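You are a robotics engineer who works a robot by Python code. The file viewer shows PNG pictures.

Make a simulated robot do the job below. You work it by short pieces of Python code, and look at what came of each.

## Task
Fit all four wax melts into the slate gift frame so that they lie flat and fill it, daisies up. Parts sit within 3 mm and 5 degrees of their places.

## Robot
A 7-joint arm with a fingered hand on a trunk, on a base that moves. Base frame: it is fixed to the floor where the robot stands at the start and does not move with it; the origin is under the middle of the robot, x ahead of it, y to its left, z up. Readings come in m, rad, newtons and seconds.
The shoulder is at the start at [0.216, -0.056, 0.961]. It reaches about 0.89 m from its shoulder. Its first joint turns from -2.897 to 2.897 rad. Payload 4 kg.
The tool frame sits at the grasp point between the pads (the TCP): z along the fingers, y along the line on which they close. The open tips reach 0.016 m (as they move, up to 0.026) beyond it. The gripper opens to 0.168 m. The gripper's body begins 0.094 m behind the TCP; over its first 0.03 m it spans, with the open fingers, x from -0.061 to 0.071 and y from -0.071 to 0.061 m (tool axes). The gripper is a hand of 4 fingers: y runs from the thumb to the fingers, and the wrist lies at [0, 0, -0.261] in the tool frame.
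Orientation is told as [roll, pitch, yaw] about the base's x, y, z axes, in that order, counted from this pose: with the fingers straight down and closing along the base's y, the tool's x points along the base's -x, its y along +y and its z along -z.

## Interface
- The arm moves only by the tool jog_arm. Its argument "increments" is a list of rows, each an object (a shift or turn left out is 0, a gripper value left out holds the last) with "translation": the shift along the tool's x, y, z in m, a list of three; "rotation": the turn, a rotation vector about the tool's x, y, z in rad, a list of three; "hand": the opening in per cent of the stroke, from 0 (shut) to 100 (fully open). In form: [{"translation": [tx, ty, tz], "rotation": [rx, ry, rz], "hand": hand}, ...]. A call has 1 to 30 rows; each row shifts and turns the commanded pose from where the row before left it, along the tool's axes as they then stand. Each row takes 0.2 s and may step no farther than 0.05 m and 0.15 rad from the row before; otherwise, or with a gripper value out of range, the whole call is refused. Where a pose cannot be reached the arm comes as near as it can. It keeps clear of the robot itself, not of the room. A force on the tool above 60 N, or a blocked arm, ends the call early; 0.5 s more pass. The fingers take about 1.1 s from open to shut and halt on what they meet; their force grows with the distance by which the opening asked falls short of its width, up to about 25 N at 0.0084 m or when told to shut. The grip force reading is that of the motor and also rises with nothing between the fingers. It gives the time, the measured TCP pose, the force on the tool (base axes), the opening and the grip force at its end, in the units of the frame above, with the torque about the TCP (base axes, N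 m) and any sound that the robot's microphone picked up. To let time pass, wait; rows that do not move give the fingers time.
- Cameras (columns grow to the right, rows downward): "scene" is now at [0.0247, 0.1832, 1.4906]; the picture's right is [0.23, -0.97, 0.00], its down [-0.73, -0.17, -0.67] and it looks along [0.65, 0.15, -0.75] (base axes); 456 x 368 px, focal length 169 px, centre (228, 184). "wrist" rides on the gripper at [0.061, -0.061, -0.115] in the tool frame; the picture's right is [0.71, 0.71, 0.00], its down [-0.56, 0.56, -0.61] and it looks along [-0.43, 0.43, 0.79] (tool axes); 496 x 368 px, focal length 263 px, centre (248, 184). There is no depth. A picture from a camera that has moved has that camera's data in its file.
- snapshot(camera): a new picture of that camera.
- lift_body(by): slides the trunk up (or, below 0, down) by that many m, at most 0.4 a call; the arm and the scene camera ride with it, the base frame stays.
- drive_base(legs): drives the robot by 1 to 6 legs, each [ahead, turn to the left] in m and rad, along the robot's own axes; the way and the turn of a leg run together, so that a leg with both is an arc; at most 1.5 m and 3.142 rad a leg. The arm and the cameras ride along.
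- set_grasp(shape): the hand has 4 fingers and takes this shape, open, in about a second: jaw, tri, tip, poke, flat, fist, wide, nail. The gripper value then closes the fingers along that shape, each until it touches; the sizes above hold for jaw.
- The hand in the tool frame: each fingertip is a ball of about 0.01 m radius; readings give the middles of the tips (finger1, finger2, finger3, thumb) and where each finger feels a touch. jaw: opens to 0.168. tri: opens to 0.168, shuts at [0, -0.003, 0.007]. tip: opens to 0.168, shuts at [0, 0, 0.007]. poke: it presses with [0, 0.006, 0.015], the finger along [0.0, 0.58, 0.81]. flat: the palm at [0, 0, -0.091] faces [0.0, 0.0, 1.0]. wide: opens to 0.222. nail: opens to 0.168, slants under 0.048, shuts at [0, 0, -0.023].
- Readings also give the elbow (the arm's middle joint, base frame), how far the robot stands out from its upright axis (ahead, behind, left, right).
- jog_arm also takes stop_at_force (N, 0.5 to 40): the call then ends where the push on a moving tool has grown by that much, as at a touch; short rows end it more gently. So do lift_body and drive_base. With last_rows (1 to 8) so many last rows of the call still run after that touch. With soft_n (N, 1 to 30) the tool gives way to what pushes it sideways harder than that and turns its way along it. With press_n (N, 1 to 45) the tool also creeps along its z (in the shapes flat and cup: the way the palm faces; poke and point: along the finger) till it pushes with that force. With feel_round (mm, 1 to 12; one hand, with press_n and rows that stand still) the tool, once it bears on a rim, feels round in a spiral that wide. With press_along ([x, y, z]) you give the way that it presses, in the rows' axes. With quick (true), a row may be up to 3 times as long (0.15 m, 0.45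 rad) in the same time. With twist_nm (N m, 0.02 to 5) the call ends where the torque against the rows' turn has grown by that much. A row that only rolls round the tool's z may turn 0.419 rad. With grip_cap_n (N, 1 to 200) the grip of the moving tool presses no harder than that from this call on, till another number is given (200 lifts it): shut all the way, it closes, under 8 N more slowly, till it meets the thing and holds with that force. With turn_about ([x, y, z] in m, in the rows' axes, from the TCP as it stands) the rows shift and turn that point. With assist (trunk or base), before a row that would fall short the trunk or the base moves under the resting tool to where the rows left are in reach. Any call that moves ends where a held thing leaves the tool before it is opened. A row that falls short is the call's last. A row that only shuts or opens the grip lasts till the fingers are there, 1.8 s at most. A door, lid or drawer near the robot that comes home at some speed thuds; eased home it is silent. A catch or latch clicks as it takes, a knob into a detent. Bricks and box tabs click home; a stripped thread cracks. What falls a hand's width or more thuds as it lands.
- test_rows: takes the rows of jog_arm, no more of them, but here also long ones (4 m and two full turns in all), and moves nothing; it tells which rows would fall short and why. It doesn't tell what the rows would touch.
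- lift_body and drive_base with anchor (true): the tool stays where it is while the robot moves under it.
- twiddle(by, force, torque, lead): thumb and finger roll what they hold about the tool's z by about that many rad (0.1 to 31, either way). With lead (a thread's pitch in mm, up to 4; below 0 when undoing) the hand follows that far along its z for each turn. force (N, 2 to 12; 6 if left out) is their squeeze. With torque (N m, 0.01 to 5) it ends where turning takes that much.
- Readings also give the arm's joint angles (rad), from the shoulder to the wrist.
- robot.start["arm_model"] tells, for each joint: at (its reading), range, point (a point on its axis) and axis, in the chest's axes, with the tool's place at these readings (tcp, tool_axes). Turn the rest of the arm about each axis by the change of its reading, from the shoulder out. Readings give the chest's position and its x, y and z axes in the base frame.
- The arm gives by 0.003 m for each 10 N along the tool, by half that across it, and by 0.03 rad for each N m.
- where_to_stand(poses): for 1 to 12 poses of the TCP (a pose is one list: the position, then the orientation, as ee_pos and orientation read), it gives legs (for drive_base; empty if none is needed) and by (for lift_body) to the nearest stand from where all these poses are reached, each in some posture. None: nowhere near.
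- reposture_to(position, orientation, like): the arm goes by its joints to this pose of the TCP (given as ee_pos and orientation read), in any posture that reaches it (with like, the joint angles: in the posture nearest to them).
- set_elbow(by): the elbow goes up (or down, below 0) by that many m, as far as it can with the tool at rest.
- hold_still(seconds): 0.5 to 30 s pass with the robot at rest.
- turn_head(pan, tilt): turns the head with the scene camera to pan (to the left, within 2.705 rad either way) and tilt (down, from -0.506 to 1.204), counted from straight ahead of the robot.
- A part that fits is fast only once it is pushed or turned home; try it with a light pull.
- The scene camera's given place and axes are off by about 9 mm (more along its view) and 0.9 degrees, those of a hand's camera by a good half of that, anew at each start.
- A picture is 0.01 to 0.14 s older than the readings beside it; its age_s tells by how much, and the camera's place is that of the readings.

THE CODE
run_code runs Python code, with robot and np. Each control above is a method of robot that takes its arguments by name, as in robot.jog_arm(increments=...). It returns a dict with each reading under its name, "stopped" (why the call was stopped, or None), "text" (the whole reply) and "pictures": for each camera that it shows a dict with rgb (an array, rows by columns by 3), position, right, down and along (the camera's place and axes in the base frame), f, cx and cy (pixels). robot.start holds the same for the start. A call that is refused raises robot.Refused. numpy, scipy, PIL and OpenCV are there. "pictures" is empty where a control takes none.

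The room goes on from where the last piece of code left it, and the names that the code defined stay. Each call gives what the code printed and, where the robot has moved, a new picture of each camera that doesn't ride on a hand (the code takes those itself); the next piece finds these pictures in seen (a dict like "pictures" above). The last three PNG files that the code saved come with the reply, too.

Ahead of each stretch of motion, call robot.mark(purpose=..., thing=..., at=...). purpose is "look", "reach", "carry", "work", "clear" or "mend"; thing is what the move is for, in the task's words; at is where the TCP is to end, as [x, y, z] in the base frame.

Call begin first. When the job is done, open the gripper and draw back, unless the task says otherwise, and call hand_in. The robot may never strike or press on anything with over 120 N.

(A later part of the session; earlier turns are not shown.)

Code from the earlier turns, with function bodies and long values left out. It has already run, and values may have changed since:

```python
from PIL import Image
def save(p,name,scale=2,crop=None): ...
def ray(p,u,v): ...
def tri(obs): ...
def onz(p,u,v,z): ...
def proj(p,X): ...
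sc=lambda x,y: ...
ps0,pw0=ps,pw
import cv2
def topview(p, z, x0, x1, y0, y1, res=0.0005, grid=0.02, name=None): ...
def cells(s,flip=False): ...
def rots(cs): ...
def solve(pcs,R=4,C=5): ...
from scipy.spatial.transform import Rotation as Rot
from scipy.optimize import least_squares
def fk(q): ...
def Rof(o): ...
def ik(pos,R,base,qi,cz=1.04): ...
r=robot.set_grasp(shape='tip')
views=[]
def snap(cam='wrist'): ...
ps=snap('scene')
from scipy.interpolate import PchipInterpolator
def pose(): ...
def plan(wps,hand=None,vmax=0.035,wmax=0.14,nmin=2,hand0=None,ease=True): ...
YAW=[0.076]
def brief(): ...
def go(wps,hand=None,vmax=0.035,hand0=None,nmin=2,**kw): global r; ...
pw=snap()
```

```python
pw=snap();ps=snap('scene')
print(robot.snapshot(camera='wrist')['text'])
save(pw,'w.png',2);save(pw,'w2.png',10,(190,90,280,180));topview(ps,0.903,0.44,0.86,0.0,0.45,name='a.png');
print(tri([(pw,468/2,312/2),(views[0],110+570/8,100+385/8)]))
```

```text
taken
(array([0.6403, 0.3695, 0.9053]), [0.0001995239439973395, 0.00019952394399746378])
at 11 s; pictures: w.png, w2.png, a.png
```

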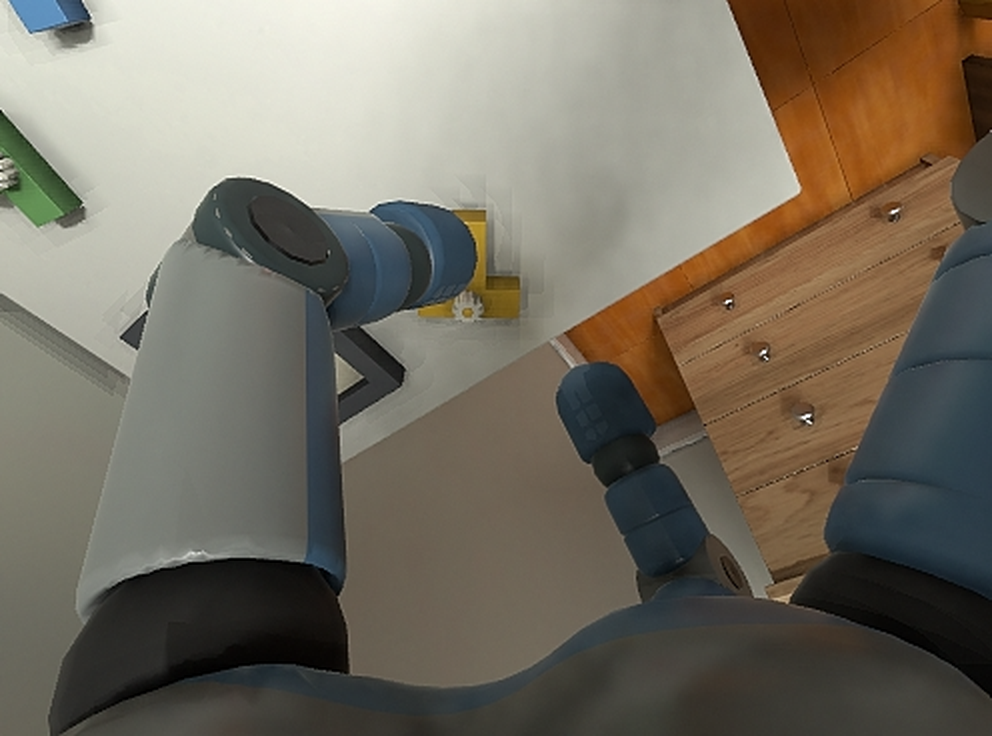

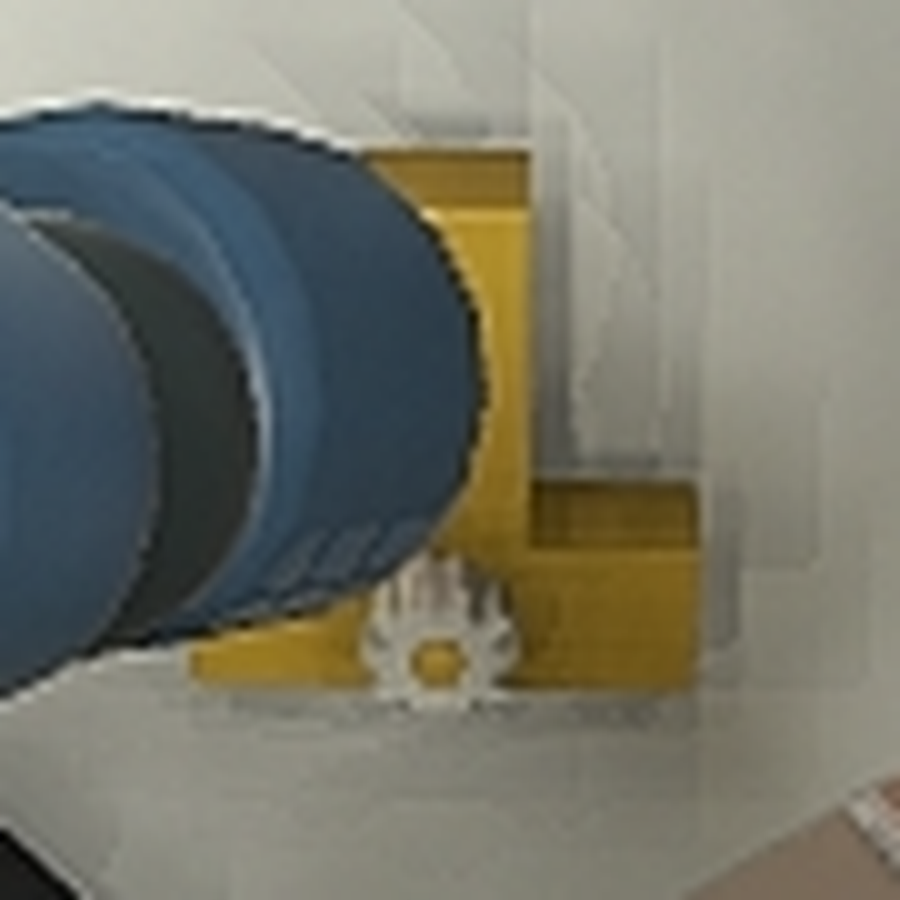

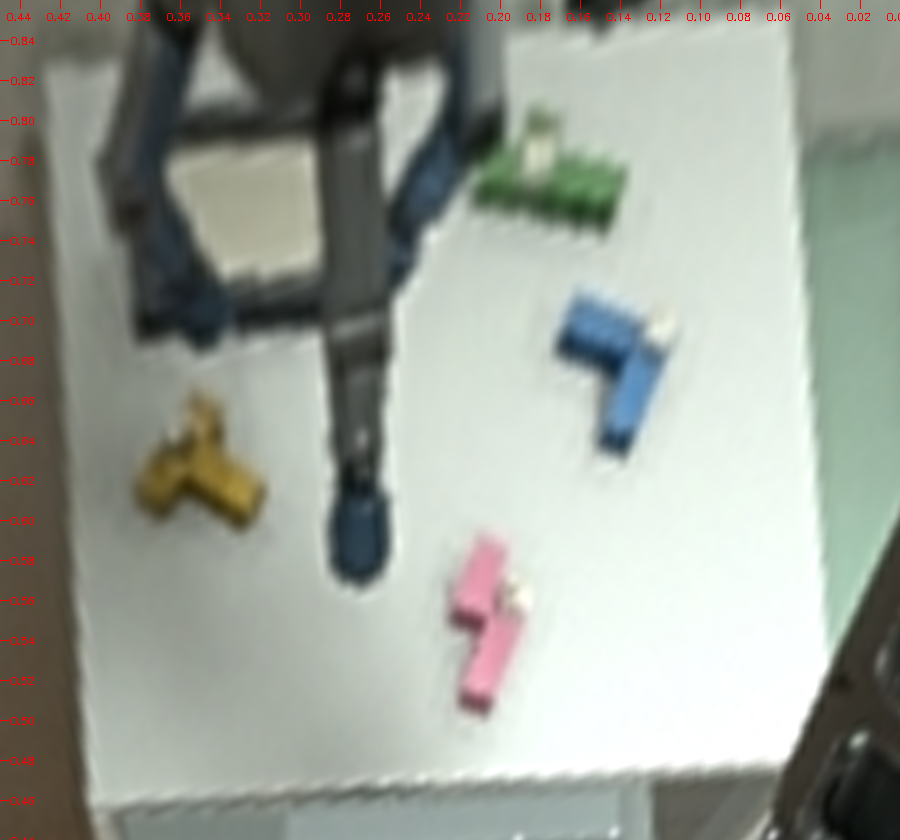

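```python
pw0['ee']=(np.array(robot.start['ee_pos']),np.array(robot.start['orientation']));pw0['tips']=robot.start['fingertips']
def camtool(p):
    e,o=p['ee'];R=Rof(o);return R.T@(p['position']-e),R.T@np.stack([p['right'],p['down'],p['along']],1)
for p in [pw0]+views: print(*camtool(p),sep='\n')
def tipsov(p,name,sc=2,rad=0.01):
    im=cv2.resize(p['rgb'],None,fx=sc,fy=sc,interpolation=cv2.INTER_CUBIC)
    e,o=p['ee'];R=Rof(o)
    for t in p['tips']:
        X=e+R@np.array(t);d=X-p['position'];L=np.linalg.norm(d);d/=L
        a=np.cross(d,[0,0,1.]);a/=np.linalg.norm(a);b=np.cross(d,a)
        th=np.linspace(0,2*np.pi,40)[:,None]
        uv=proj(p,X+rad*(a*np.cos(th)+b*np.sin(th)))*sc
        cv2.polylines(im,[np.int32(uv*16)],True,(255,0,0),1,cv2.LINE_AA,4)
    Image.fromarray(im).save(name)
tipsov(pw0,'a.png');tipsov(views[1],'b.png')
```

```text
[ 0.0609 -0.0597 -0.1154]
[[ 0.7071 -0.5574 -0.4352]
 [ 0.7071  0.5591  0.4328]
 [ 0.0021 -0.6138  0.7895]]
[ 0.061  -0.0618 -0.1157]
[[ 0.7067 -0.5582 -0.4345]
 [ 0.7074  0.5578  0.4341]
 [ 0.     -0.6141  0.7891]]
[ 0.0603 -0.0592 -0.1145]
[[ 0.7065 -0.5572 -0.4362]
 [ 0.7077  0.5575  0.4341]
 [ 0.0013 -0.6155  0.7882]]
[ 0.0606 -0.0592 -0.1146]
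[[ 0.7068 -0.5563 -0.437 ]
 [ 0.7074  0.5577  0.4343]
 [ 0.0021 -0.6161  0.7877]]
at 11 s; pictures: a.png, b.png
```

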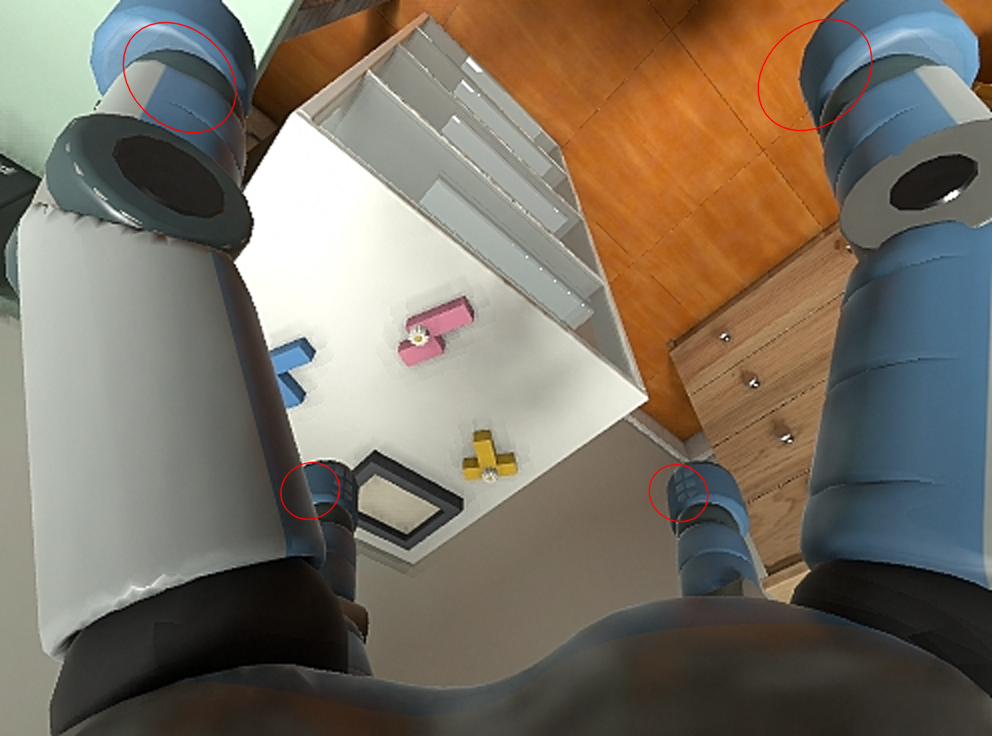

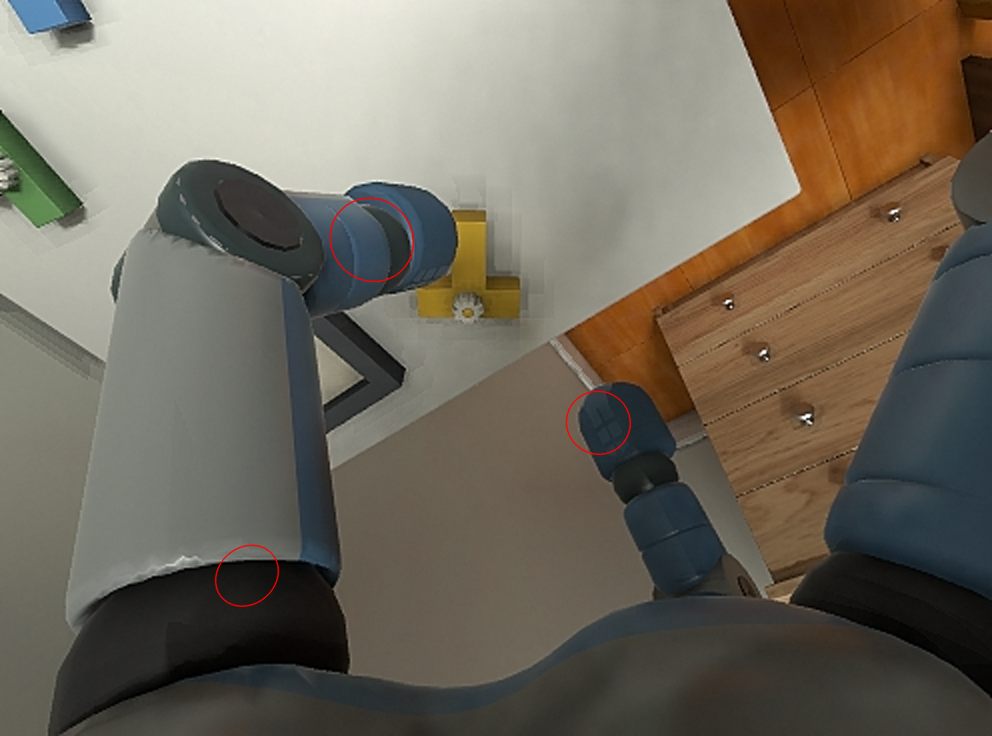

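```python
def crops(items,name,sc=8):
    ims=[Image.fromarray(p['rgb']).crop(c).resize(((c[2]-c[0])*sc,(c[3]-c[1])*sc),Image.BICUBIC) for p,c in items]
    W=sum(i.width for i in ims);H=max(i.height for i in ims);o=Image.new('RGB',(W,H));x=0
    for i in ims:o.paste(i,(x,0));x+=i.width
    a=np.array(o).astype(float)/255;Image.fromarray((a**0.65*255).astype('uint8')).save(name)
crops([(pw0,(135,220,195,300)),(pw0,(325,220,385,300))],'a.png',10)
crops([(views[1],(160,80,240,160)),(views[1],(275,180,345,260))],'b.png',9)
crops([(pw0,(10,0,140,140)),(pw0,(386,0,496,140))],'c.png',5)
```

```text
at 11 s; pictures: a.png, b.png, c.png
```

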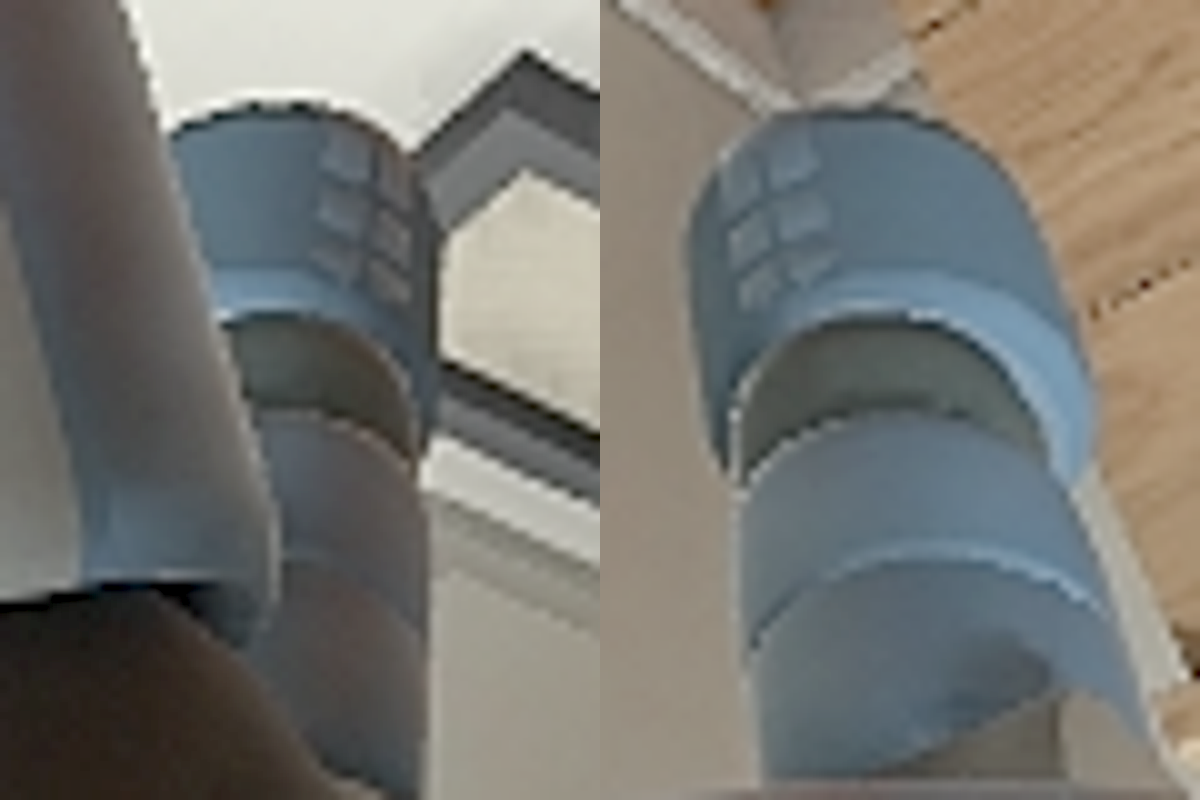

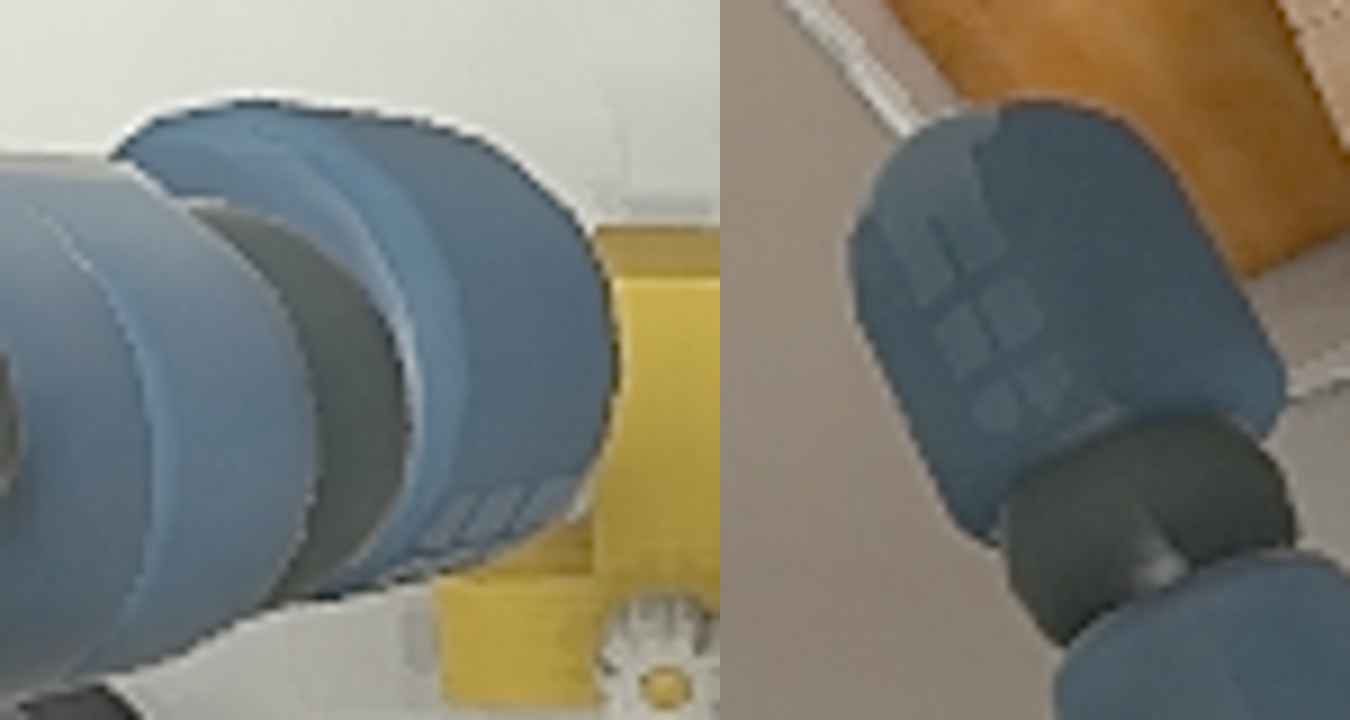

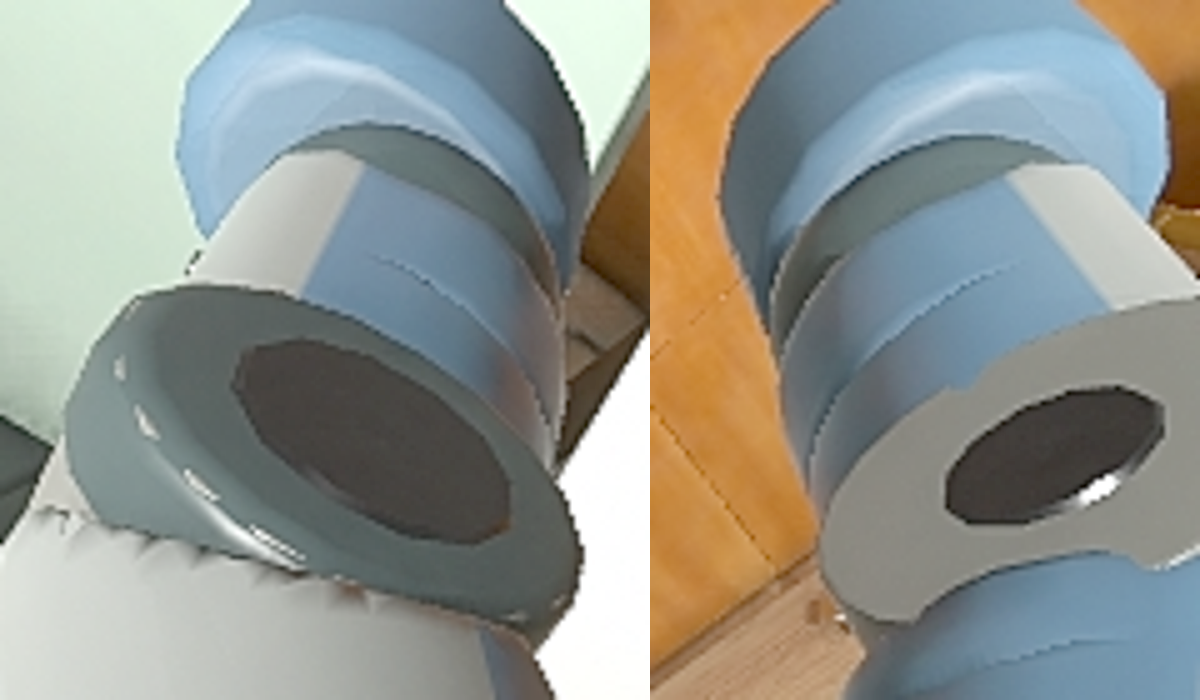

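```python
from scipy.spatial import ConvexHull
c_nom=np.array([0.0608,-0.0605,-0.115]);Rc_nom=Rot.from_matrix([camtool(p)[1] for p in [pw0]+views]).mean().as_matrix()
F=pw['f'];CX,CY=248,184
def S(pts,sc,ox,oy): return np.array(pts,float)/sc+[ox,oy]
sil=[ # (outward dir, radial, tilt idx, pts)
 ((-1,0),0.0938,0,S([(175,135),(220,112),(280,102),(340,112),(385,135),(420,170),(437,230),(440,300),(438,400)],10,135,220)),
 ((0,1),0.0938,0,S([(728,475),(708,420),(695,320),(687,240),(700,185),(735,145),(790,113),(880,105),(950,125),(1005,170),(1040,235),(1075,320),(1100,400),(1095,460)],10,265,220)),
 ((0,-1),0.0926,1,S([(245,5),(190,80),(176,150),(195,225),(505,3),(550,60),(582,130),(590,200),(575,280)],5,10,0)),
 ((1,0),0.0936,0,S([(832,2),(770,55),(735,120),(719,195),(735,260),(1085,2),(1130,40),(1165,100),(1168,175)],5,256,0)),
 ((0,-1),0.0422,2,S([(115,152),(170,118),(250,99),(330,106),(400,115),(480,138),(550,195),(600,260),(620,350),(612,440),(585,500),(540,530),(440,572),(350,595)],9,160,80)),
 ((0,1),0.046,3,S([(995,548),(960,525),(905,425),(858,320),(847,250),(870,180),(920,128),(1000,101),(1070,100),(1130,122),(1175,175),(1230,265),(1285,370),(1280,420)],9,195,180))]
th=np.linspace(0,2*np.pi,36,endpoint=False)
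def cap(out,rad,tilt,rho,L,s0,c,z=0.007):
    o=np.array([*out,0.]);ax=np.array([0,0,1.])*np.cos(tilt)-o*np.sin(tilt);a=np.cross([0,0,1.],o);b=np.cross(ax,a)
    C=o*rad+[0,0,z];ring=np.outer(np.cos(th),a)+np.outer(np.sin(th),b)
    P_=[C-ax*L+rho*ring]+[C+ax*(s0+c*np.sin(f))+rho*np.cos(f)*ring for f in np.linspace(0,1.5,10)]
    return np.vstack(P_)
def ptool(X,cal):
    Rc=Rc_nom@Rot.from_rotvec(cal[3:6]).as_matrix();c=c_nom+Rc_nom@cal[:3]
    Y=(X-c)@Rc;return np.stack([CX+F*Y[...,0]/Y[...,2],CY+F*Y[...,1]/Y[...,2]],-1)
def sd(uv,pts):
    E=ConvexHull(uv).equations;return (pts@E[:,:2].T+E[:,2]).max(1)
def fres(x):
    out=[]
    for k,(o,rad,ti,pts) in enumerate(sil):
        rr=rad+(x[14]/1000 if k>=4 else 0)
        rho=x[10]/1000*(x[15] if o==(0,-1) else 1)
        out.append(sd(ptool(cap(o,rr,x[6+ti],rho,x[11]/1000,x[12]/1000,x[13]/1000),np.r_[x[:3]/1000,x[3:6]]),pts)/0.5)
    return np.r_[np.concatenate(out),x[:3]/6,x[3:6]/0.007,x[14]/2,(x[15]-1)/0.05,(x[12]+x[13]-10)/1.5]
x0=np.r_[-7,0,0,0,0,0,0,0,0.4,0.4,11.5,14,0,10,0,1]
o=least_squares(fres,x0,x_scale=np.r_[1,1,1,[0.003]*3,[0.02]*4,1,1,1,1,1,0.02],diff_step=None)
print(o.x,np.sqrt(np.mean(o.fun**2)));print(np.sqrt(np.diag(np.linalg.inv(o.jac.T@o.jac))))
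xf=o.x;cal=np.r_[xf[:3]/1000,xf[3:6]]
```

```text
[-7.9555  3.489   5.8878 -0.0002  0.0109  0.0012 -0.3288 -0.2686  0.5143
  0.5479 11.8132 19.7258 -4.4077 10.8103 -5.7511  0.9905] 1.2818087947802763
[0.3759 0.6819 0.3769 0.0015 0.0023 0.0012 0.0089 0.0089 0.0134 0.0311
 0.0701 1.1107 1.2062 0.5577 0.7207 0.007 ]
at 11 s; pictures: none, as the robot has not moved
```

```python
src=r'''
from scipy.ndimage import map_coordinates, gaussian_filter
# piece outlines in cell units, daisy cell at the origin; local X = picture right (frame -y), local Y = picture up (frame +x), as in tiling B
LAY=["VVVNN","VNNNT","VYTTT","YYYYT"];KN={'V':(0,0),'N':(1,3),'T':(2,4),'Y':(3,1)}
CELLS={n:[(c-KN[n][1],KN[n][0]-r_) for r_ in range(4) for c in range(5) if LAY[r_][c]==n] for n in KN}
def outline(cs):
    E={}
    for x,y in cs:
        q=[(x-.5,y-.5),(x+.5,y-.5),(x+.5,y+.5),(x-.5,y+.5)]
        for i,(dx,dy) in enumerate([(0,-1),(1,0),(0,1),(-1,0)]):
            if (x+dx,y+dy) not in cs:E[q[i]]=q[(i+1)%4]
    p=min(E);L=[p]
    while E[L[-1]]!=p:L.append(E[L[-1]])
    L=np.array(L);V=[];N=[]
    for i in range(len(L)):
        a=L[i]-L[i-1];b=L[(i+1)%len(L)]-L[i]
        if abs(a@b)<.5:V.append(L[i]);N.append(np.array([a[1],-a[0]])+np.array([b[1],-b[0]]))
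    return np.array(V),np.array(N)
OUT={n:outline(CELLS[n]) for n in KN}
def Rz(a): return np.array([[np.cos(a),-np.sin(a),0],[np.sin(a),np.cos(a),0],[0,0,1.]])
L2B=Rz(-np.pi/2)
def pverts(n,G):
    V,N=OUT[n];xy=V*G['a']-N*G['g']
    return np.vstack([np.c_[xy,np.full(len(xy),G['h'])],np.c_[xy,np.zeros(len(xy))],[[0,0,G['h']+G['kh']]]])@L2B.T
def fverts(G):
    s=np.array([(-1,-1),(1,-1),(1,1),(-1,1.)]);i=s*[G['fw']/2,G['fd']/2];o=s*[G['fw']/2+G['ft'],G['fd']/2+G['ft']]
    z=lambda a,h:np.c_[a,np.full(4,h)]
    return np.vstack([z(o,G['fh']),z(o,0),z(i,G['fh']),z(i,G['ff'])])@L2B.T
def wverts(n,G,sfx=''):
    k=n+sfx
    if n=='F': return fverts(G)@Rz(G[k+'t']).T+[G[k+'x'],G[k+'y'],G['z']]
    R=Rot.from_rotvec([G.get(k+'rx',0),G.get(k+'ry',0),0]).as_matrix()@Rz(G[k+'t'])
    c=np.array([0,0,G['h']+G['kh']/2])
    return (pverts(n,G)-c)@R.T+c+[G[k+'x'],G[k+'y'],G['z']+G.get(k+'z',0)]
def toolpose(p):
    Rc=np.stack([p['right'],p['down'],p['along']],1);R1=Rot.from_matrix(Rc@Rc_nom.T).as_matrix();e,o=p['ee']
    R=Rot.from_matrix([R1,Rof(o)]).mean(weights=[2,1]).as_matrix()
    return (e+p['position']-R@c_nom)/2,R
def camof(p,G):
    if 'tp' not in p:p['tp']=toolpose(p)
    e,R=p['tp'];k='v%d_'%p['id']
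    d=np.array([G.get(k+str(i),0) for i in range(6)]);cl=np.array([G['c%d'%i] for i in range(6)])
    R=Rot.from_rotvec(d[3:]).as_matrix()@R;e=e+d[:3]
    Rc=R@Rc_nom@Rot.from_rotvec(cl[3:]).as_matrix()
    return dict(position=e+R@(c_nom+Rc_nom@cl[:3]),right=Rc[:,0],down=Rc[:,1],along=Rc[:,2],f=F,cx=CX,cy=CY,rgb=p['rgb'],e=e,R=R)
def edges(n):
    if n=='F': return [(b+i,b+(i+1)%4) for b in (0,4,8,12) for i in range(4)]
    m=len(OUT[n][0]);return [(b+i,b+(i+1)%m) for b in (0,m) for i in range(m)]+[(i,i+m) for i in range(m)]
def boxes(n,G,sfx=''):
    k=n+sfx
    if n=='F':
        R=Rz(G[k+'t'])@L2B;t=np.array([G[k+'x'],G[k+'y'],G['z']]);w,d,T,h=G['fw']/2,G['fd']/2,G['ft'],G['fh']
        B=[((-w-T,-d-T,0),(-w,d+T,h)),((w,-d-T,0),(w+T,d+T,h)),((-w-T,-d-T,0),(w+T,-d,h)),((-w-T,d,0),(w+T,d+T,h))]
    else:
        R=Rot.from_rotvec([G.get(k+'rx',0),G.get(k+'ry',0),0]).as_matrix()@Rz(G[k+'t'])@L2B;c=np.array([0,0,G['h']+G['kh']/2])
        t=c-R@c+[G[k+'x'],G[k+'y'],G['z']+G.get(k+'z',0)];a=G['a'];e=a/2-G['g'];B=[]
        for x,y in CELLS[n]:
            for dx,dy in ((1,0),(0,1)):
                if (x+dx,y+dy) in CELLS[n]:B.append(((x*a-e,y*a-e,0),((x+dx)*a+e,(y+dy)*a+e,G['h'])))
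        B.append(((-.0085,-.0085,G['h']+.0005),(.0085,.0085,G['h']+G['kh'])))
    return [(R,t,np.array(l),np.array(u)) for l,u in B]
def visible(X,c,BX):
    ok=np.ones(len(X),bool)
    for R,t,l,u in BX:
        o=(X-t)@R;d=(c-X)@R;d=np.where(abs(d)<1e-9,1e-9,d)
        t1=(l+5e-5-o)/d;t2=(u-5e-5-o)/d
        tn=np.minimum(t1,t2).max(1);tf=np.maximum(t1,t2).min(1)
        ok&=~((tf>tn)&(tf>0))
    return ok
def samples(p,G,step=2.5):
    cam=camof(p,G);BX=sum([boxes(n,G,s) for n,s in p['objs']],[]);out=[]
    for n,s in p['objs']:
        V=wverts(n,G,s);uv=proj(cam,V)
        if ((V-cam['position'])@cam['along']).min()<0.03:continue
        for i,j in edges(n):
            L=np.linalg.norm(uv[i]-uv[j])
            if L<5 or L>2000:continue
            ts=np.arange(2/L,1-2/L,step/L);X=V[i]+ts[:,None]*(V[j]-V[i]);q=proj(cam,X)
            ok=visible(X,cam['position'],BX)&(q[:,0]>3)&(q[:,0]<493)&(q[:,1]>3)&(q[:,1]<365)
            if 'mask' in p: ok&=~p['mask'][np.clip(q[:,1].astype(int),0,367),np.clip(q[:,0].astype(int),0,495)]
            if ok.sum():
                d=(uv[j]-uv[i])/L;out.append((n,s,i,j,q[ok],np.array([-d[1],d[0]])))
    return out
def measure(p,G,rng_=2.5,thr=6):
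    if 'f32' not in p:p['f32']=gaussian_filter(p['rgb'].astype(float),(0.5,0.5,0))
    M=[];offs=np.arange(-rng_,rng_+.01,.125)
    for n,s,i,j,q,nr in samples(p,G):
        tg=np.array([nr[1],-nr[0]])
        def prof(o):
            Q=q[:,None,None,:]+(offs+o)[None,:,None,None]*nr+np.array([-1,0,1.])[None,None,:,None]*tg-0.5
            return np.stack([map_coordinates(p['f32'][...,c],[Q[...,1],Q[...,0]],order=1,mode='nearest').mean(2) for c in range(3)],-1)
        g=np.linalg.norm(prof(.6)-prof(-.6),axis=-1);gw=g*np.exp(-(offs/rng_)**2*0.7)
        pts=[];w=[]
        for a in range(len(q)):
            k=gw[a].argmax()
            while 0<k<len(offs)-1 and max(g[a,k-1],g[a,k+1])>g[a,k]: k+=1 if g[a,k+1]>g[a,k-1] else -1
            if 0<k<len(offs)-1 and g[a,k]>thr:
                lo,hi=max(0,k-5),min(len(offs),k+6);ww=np.clip(g[a,lo:hi]-0.75*g[a,k],0,None)
                pts.append(q[a]+nr*(ww@offs[lo:hi]/ww.sum()));w.append(min(1,g[a,k]/25))
        if pts:M.append((n,s,i,j,np.array(pts),np.array(w)))
    return M
def fit(G,vs,free,pri={},ranges=(4,2.5,1.5),extra=None,verbose=True,sig=0.5):
    G=dict(G)
    for rg in ranges:
        Ms=[measure(p,G,rg) if rg else [] for p in vs]
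        def res(x,parts=False):
            H=dict(G);H.update(zip(free,x/1000));out=[]
            for p,M in zip(vs,Ms):
                cam=camof(p,H);UV={o:proj(cam,wverts(o[0],H,o[1])) for o in p['objs']};rr=[np.zeros(0)]
                for n,s,i,j,pts,w in M:
                    a,b=UV[n,s][i],UV[n,s][j];d=(b-a)/np.linalg.norm(b-a);rr.append((pts-a)@[-d[1],d[0]]*w/sig)
                for n,s,i,u,v in p.get('pts',[]): rr.append((UV[n,s][i]-[u,v])/sig*(2 if i==-1 else 1))
                rr=np.concatenate(rr);out.append(np.sign(rr)*np.sqrt(np.log1p(rr**2)) if rg else rr)
            if parts:return out
            out.append(np.array([(H[k]-m)/s_ for k,(m,s_) in pri.items() if k in free]))
            if extra:out.append(extra(H))
            return np.concatenate(out)
        o=least_squares(res,np.array([G.get(k,0)*1000 for k in free]),x_scale='jac',max_nfev=30)
        G.update(zip(free,o.x/1000))
    if verbose:
        sdv=np.sqrt(np.diag(np.linalg.pinv(o.jac.T@o.jac)))
        print(' '.join('%s=%.2f(%.2f)'%(k,v,s_) for k,v,s_ in zip(free,o.x,sdv) if not k.startswith('v')))
        print('rms px',[(p['id'],len(a),round(float(np.sqrt(np.mean(a**2)))*sig,2)) for p,a in zip(vs,res(o.x,True)) if len(a)])
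    return G
def overlay(p,G,name=None,crop=None,sc=5,gam=0.75):
    cam=camof(p,G);Sm=samples(p,G,1.5)
    if crop is None:
        q=np.vstack([s[4] for s in Sm]);crop=(max(0,int(q[:,0].min())-15),max(0,int(q[:,1].min())-15),min(496,int(q[:,0].max())+15),min(368,int(q[:,1].max())+15))
        sc=max(2,min(8,1100//max(crop[2]-crop[0],crop[3]-crop[1])))
    im=np.array(Image.fromarray(p['rgb']).crop(crop).resize(((crop[2]-crop[0])*sc,(crop[3]-crop[1])*sc),Image.BICUBIC));im=((im/255.)**gam*255).astype('uint8')
    for s in Sm:
        for u in s[4]:cv2.circle(im,tuple(np.int32(((u-crop[:2])*sc-.5)*16)),16,(255,0,0),-1,cv2.LINE_AA,4)
    for n,s in p['objs']:
        if n!='F':cv2.drawMarker(im,tuple(np.int32((proj(cam,wverts(n,G,s)[-1])-crop[:2])*sc)),(255,0,255),0,10,1)
    if name:Image.fromarray(im).save(name)
    print(name,crop,sc);return im
def setmask(p,polys,sc=2):
    m=np.zeros((368,496),np.uint8)
    for q in polys:cv2.fillPoly(m,[np.int32(np.array(q)/sc)],1)
    p['mask']=cv2.dilate(m,np.ones((5,5),np.uint8))>0
def vfree(vs,st=0.0005,sr=0.0015):
    return {'v%d_%d'%(p['id'],i):(0,st if i<3 else sr) for p in vs for i in range(6)}
'''
exec(src)
for i,p in enumerate(views):p['id']=i
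pw0['id']=99
print(OUT['T'][0])
G=dict(a=0.0185,g=0.0005,h=0.012,kh=0.012,z=0.88,fw=0.095,fd=0.076,ft=0.015,fh=0.015,ff=0.003,Tx=0.648,Ty=0.366,Tt=2.44,Fx=0.77,Fy=0.33,Ft=0.05)
G.update({'c%d'%i:cal[i] for i in range(6)})
v0,v1,v2=views[:3]
for p in (v0,v1,v2,pw0):p['objs']=[('T',''),('F','')]
print(proj(camof(v0,G),wverts('T',G)));print(proj(camof(v0,G),wverts('F',G)))
overlay(v0,G,'a.png');overlay(pw0,G,'b.png');overlay(v1,G,'c.png');
```

```text
[[-2.5 -0.5]
 [-0.5 -0.5]
 [-0.5 -1.5]
 [ 0.5 -1.5]
 [ 0.5  1.5]
 [-0.5  1.5]
 [-0.5  0.5]
 [-2.5  0.5]]
[[167.8899 114.8322]
 [172.3529 137.1426]
 [160.5925 137.2225]
 [162.8355 146.9424]
 [196.5842 146.7059]
 [195.2201 136.9874]
 [183.4719 137.0672]
 [179.6566 114.7583]
 [169.706  111.6266]
 [173.9718 133.6109]
 [162.4746 133.688 ]
 [164.622  143.2838]
 [197.6346 143.0551]
 [196.3276 133.4609]
 [184.842  133.5379]
 [181.1946 111.5552]
 [177.3035 145.7875]]
[[163.9739 174.1513]
 [ 95.447  125.6145]
 [ 64.7113 165.7449]
 [130.6756 205.4252]
 [166.0253 169.2009]
 [ 99.7619 121.3806]
 [ 69.4084 160.8759]
 [133.3217 200.1773]
 [151.5924 173.9082]
 [ 99.8664 138.166 ]
 [ 77.5421 166.0052]
 [127.8827 196.9492]
 [153.4967 169.9278]
 [103.1311 134.5822]
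 [ 81.046  162.089 ]
 [130.1188 192.7823]]
a.png (50, 96, 212, 219) 6
b.png (143, 199, 270, 288) 8
c.png (38, 87, 272, 240) 4
at 11 s; pictures: a.png, b.png, c.png
```

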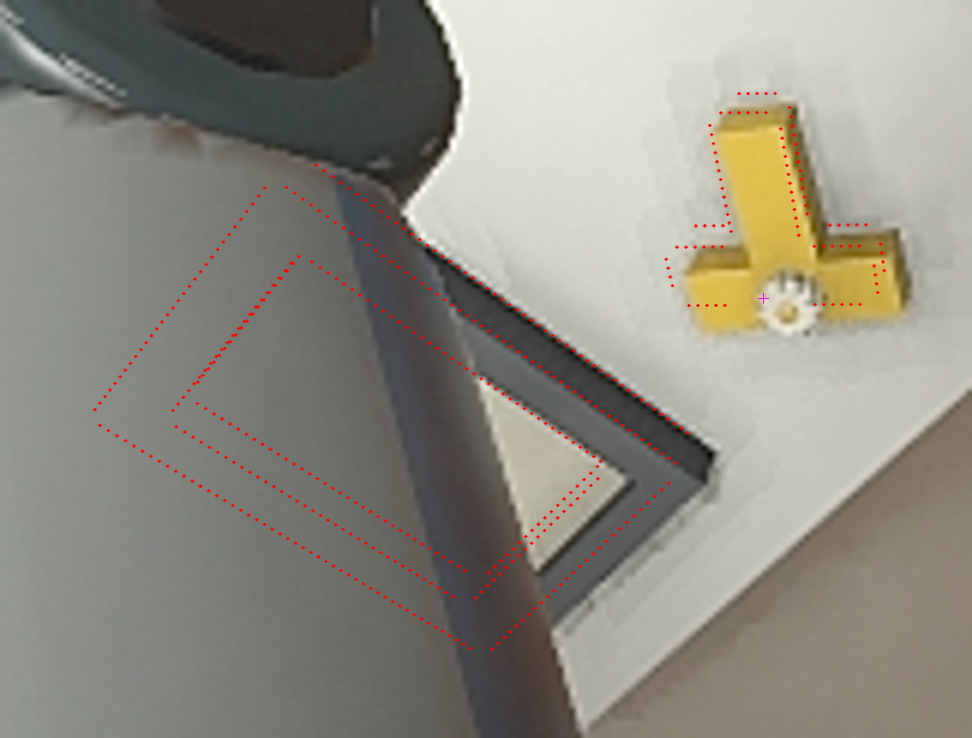

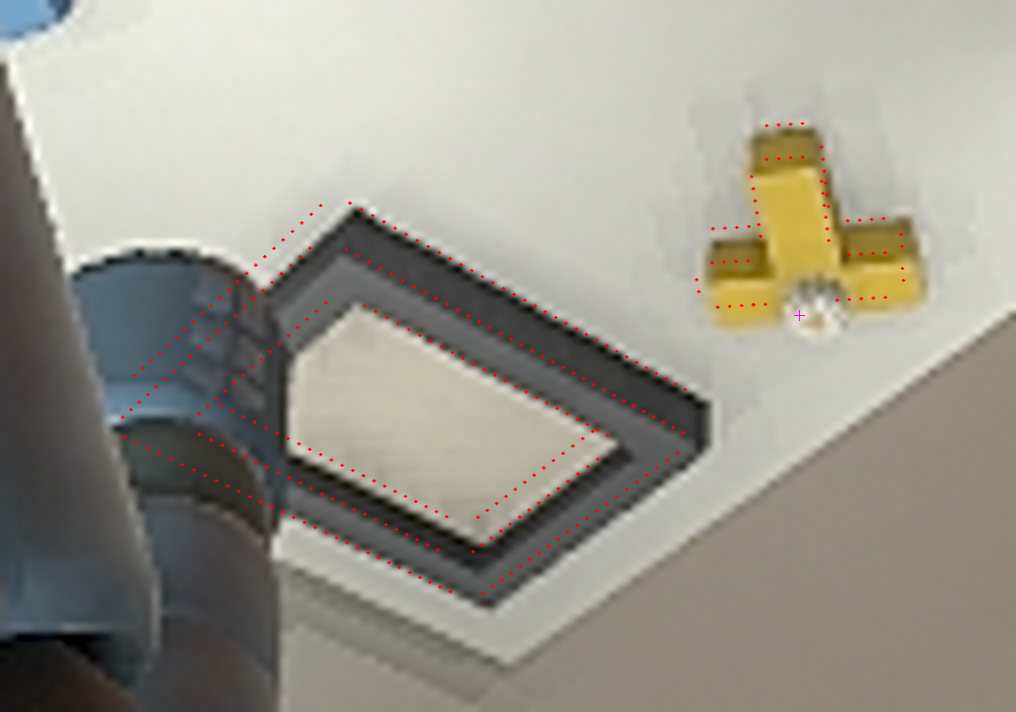

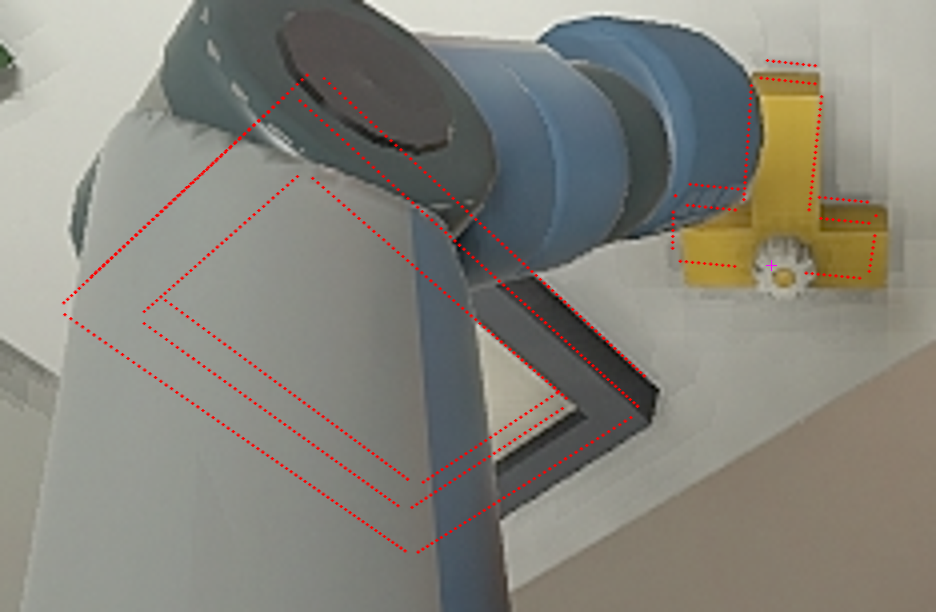

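```python
thumb_open=[(90,0),(255,0),(258,110),(248,180),(255,240),(240,260),(328,560),(350,660),(350,736),(0,736),(0,200),(90,100)]
setmask(pw0,[thumb_open,[(300,460),(350,460),(360,500),(372,680),(300,680)]])
setmask(v0,[thumb_open])
setmask(v1,[[(0,736),(110,250),(180,160),(230,155),(290,188),(345,190),(365,180),(430,188),(460,230),(450,275),(400,296),(315,320),(345,600),(345,736)]])
v0['pts']=[('T','',-1,110+570/8,100+385/8)]
v1['pts']=[('T','',-1,38+783/4,87+276/4)]
pw0['pts']=[('T','',-1,143+815/8,199+320/8)]
G.update(Tx=0.648,Ty=0.372,Tt=2.52,Fx=0.772,Fy=0.338)
vs=[v0,v1,pw0]
G=fit(G,vs,['Tx','Ty','Tt','Fx','Fy','Ft'],ranges=(4,3))
pri=vfree([v0,v1]);pri.update(vfree([pw0],0.003,0.004));pri.update({'c3':(0,.005),'c4':(cal[4],.005),'c5':(0,.005),'ff':(.003,.003)})
G=fit(G,vs,['Tx','Ty','Tt','Fx','Fy','Ft','a','g','h','kh','z','fw','fd','ft','fh']+list(pri),pri,ranges=(2.5,2,1.5))
print({k:round(v*1000,1) for k,v in G.items() if k.startswith('v')})
overlay(v0,G,'a.png');overlay(pw0,G,'b.png');overlay(v1,G,'c.png');
```

```text
Tx=647.75(0.14) Ty=372.59(0.15) Tt=2544.11(5.27) Fx=770.41(0.14) Fy=337.32(0.18) Ft=62.94(3.88)
rms px [(0, 137, 0.44), (1, 149, 0.44), (99, 146, 0.43)]
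Tx=649.14(1.32) Ty=371.56(1.40) Tt=2535.38(5.82) Fx=772.10(1.99) Fy=336.74(1.52) Ft=56.30(6.11) a=19.04(0.15) g=0.40(0.11) h=15.28(0.38) kh=8.57(0.43) z=876.88(2.02) fw=95.82(0.82) fd=76.74(0.84) ft=13.93(0.17) fh=17.09(0.25) c3=1.03(3.25) c4=6.81(3.40) c5=0.25(4.12) ff=7.04(0.45)
rms px [(0, 144, 0.2), (1, 161, 0.11), (99, 160, 0.13)]
{'v0_0': np.float64(-0.0), 'v0_1': np.float64(-0.3), 'v0_2': np.float64(0.0), 'v0_3': np.float64(-0.8), 'v0_4': np.float64(-0.3), 'v0_5': np.float64(-0.2), 'v1_0': np.float64(0.0), 'v1_1': np.float64(0.2), 'v1_2': np.float64(-0.0), 'v1_3': np.float64(0.5), 'v1_4': np.float64(0.1), 'v1_5': np.float64(-0.1), 'v99_0': np.float64(-0.2), 'v99_1': np.float64(0.8), 'v99_2': np.float64(-0.2), 'v99_3': np.float64(0.3), 'v99_4': np.float64(0.9), 'v99_5': np.float64(0.4)}
a.png (113, 98, 216, 213) 8
b.png (164, 199, 273, 289) 8
c.png (146, 89, 275, 229) 7
at 11 s; pictures: a.png, b.png, c.png
```

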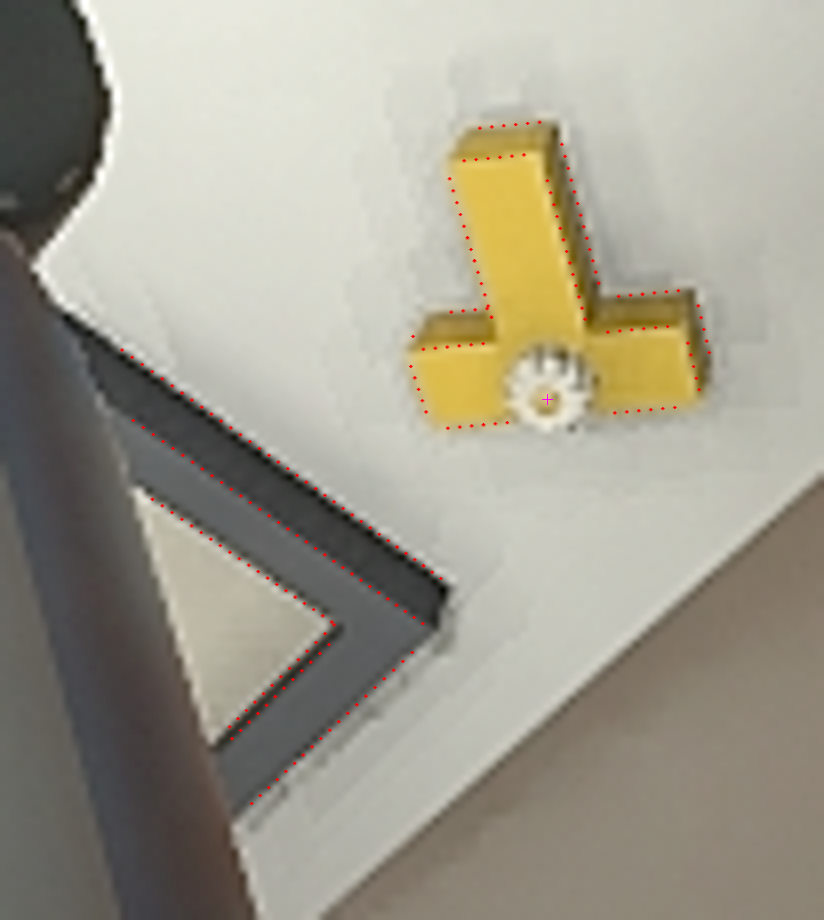

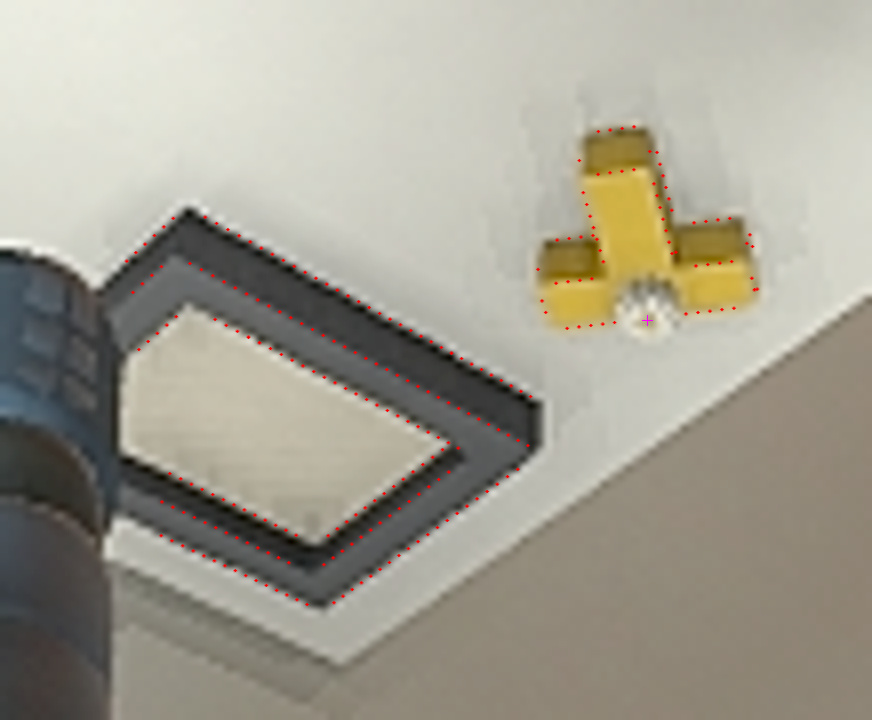

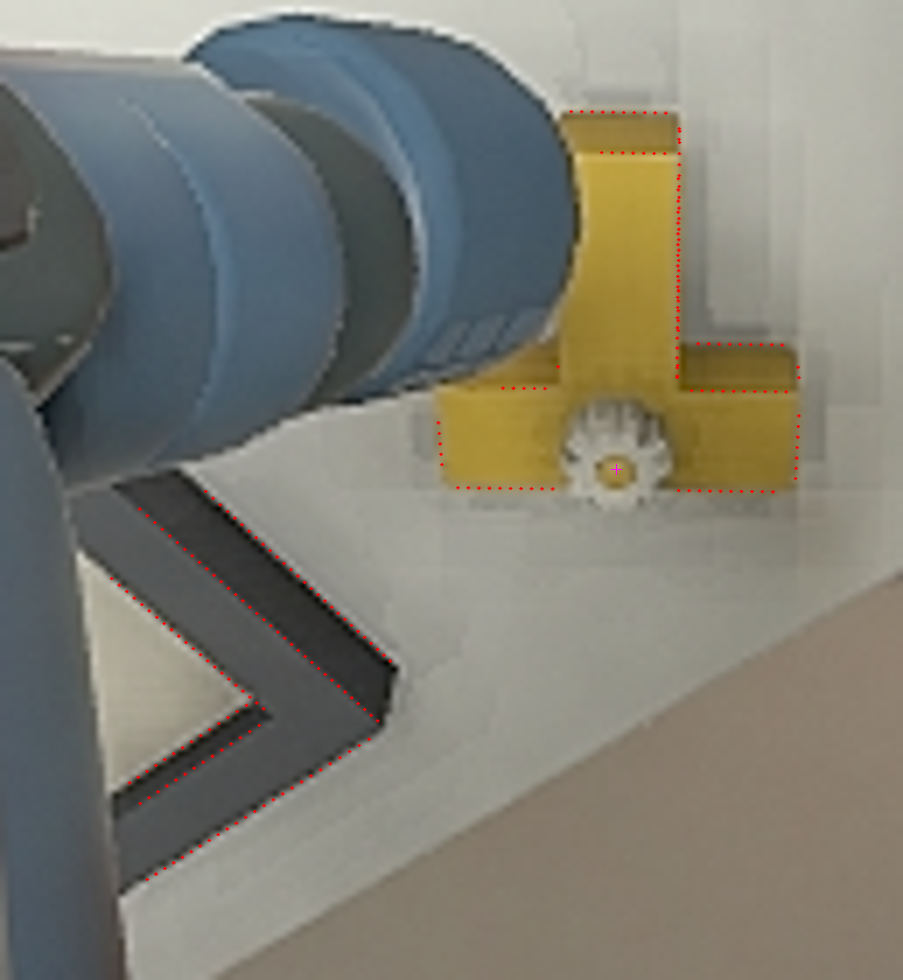

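```python
def snap(cam='wrist'):
    s=robot.snapshot(camera=cam);p=s['pictures'][cam];p['ee']=(np.array(r['ee_pos']),np.array(r['orientation']));p['tips']=r.get('fingertips');p['q']=r.get('joint angles')
    if cam=='wrist': p['id']=len(views);views.append(p)
    return p
robot.mark(purpose='reach',thing='yellow wax melt',at=[0.649,0.372,0.91])
go([([0.640,0.364,0.975],0.55),([0.649,0.3716,0.938],0.62)],hand=19,vmax=0.025)
pw=snap();save(pw,'w.png',2)
pw['objs']=[('T',''),('F','')]
overlay(pw,G,'a.png',(170,70,330,230),6);
```

```text
time: 12.2
ee_pos: [0.6483, 0.3732, 0.936]
orientation: [0.003, -0.003, 0.621]
wrist_force: [0.3, 1.0, 0.1]
wrist_torque: [-0.05, 0.01, 0.01]
finger_gap: 0.0311
finger_force: 0.0
shape: tip
fingertips: [[0.1238, 0.0005, -0.0126], [0.0001, 0.0249, 0.0072], [-0.1241, -0.0001, -0.0122], [-0.0002, -0.026, 0.0062]]
joint angles: [0.438, -0.981, 0.396, 1.55, -0.012, 1.19, -1.564]
elbow: [0.4218, 0.2066, 1.2721]
joints allow a turn about the tool's z of: [4.712, -1.396]
trunk travel left (down, up): [-0.525, 0.065]
robot x, y, heading: [0.1009, 0.1829, 0.074]
stands out: [0.687, 0.263, 0.267, 0.267]
chest position: [0.0968, 0.1849, 1.0416]
chest axes: [[0.9973, 0.074, -0.0001], [-0.074, 0.9973, -0.0002], [0.0001, 0.0002, 1.0]]
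head pan, tilt: [0.234, 0.843]
a.png (170, 70, 330, 230) 6
at 12 s; pictures: scene, w.png, a.png
```

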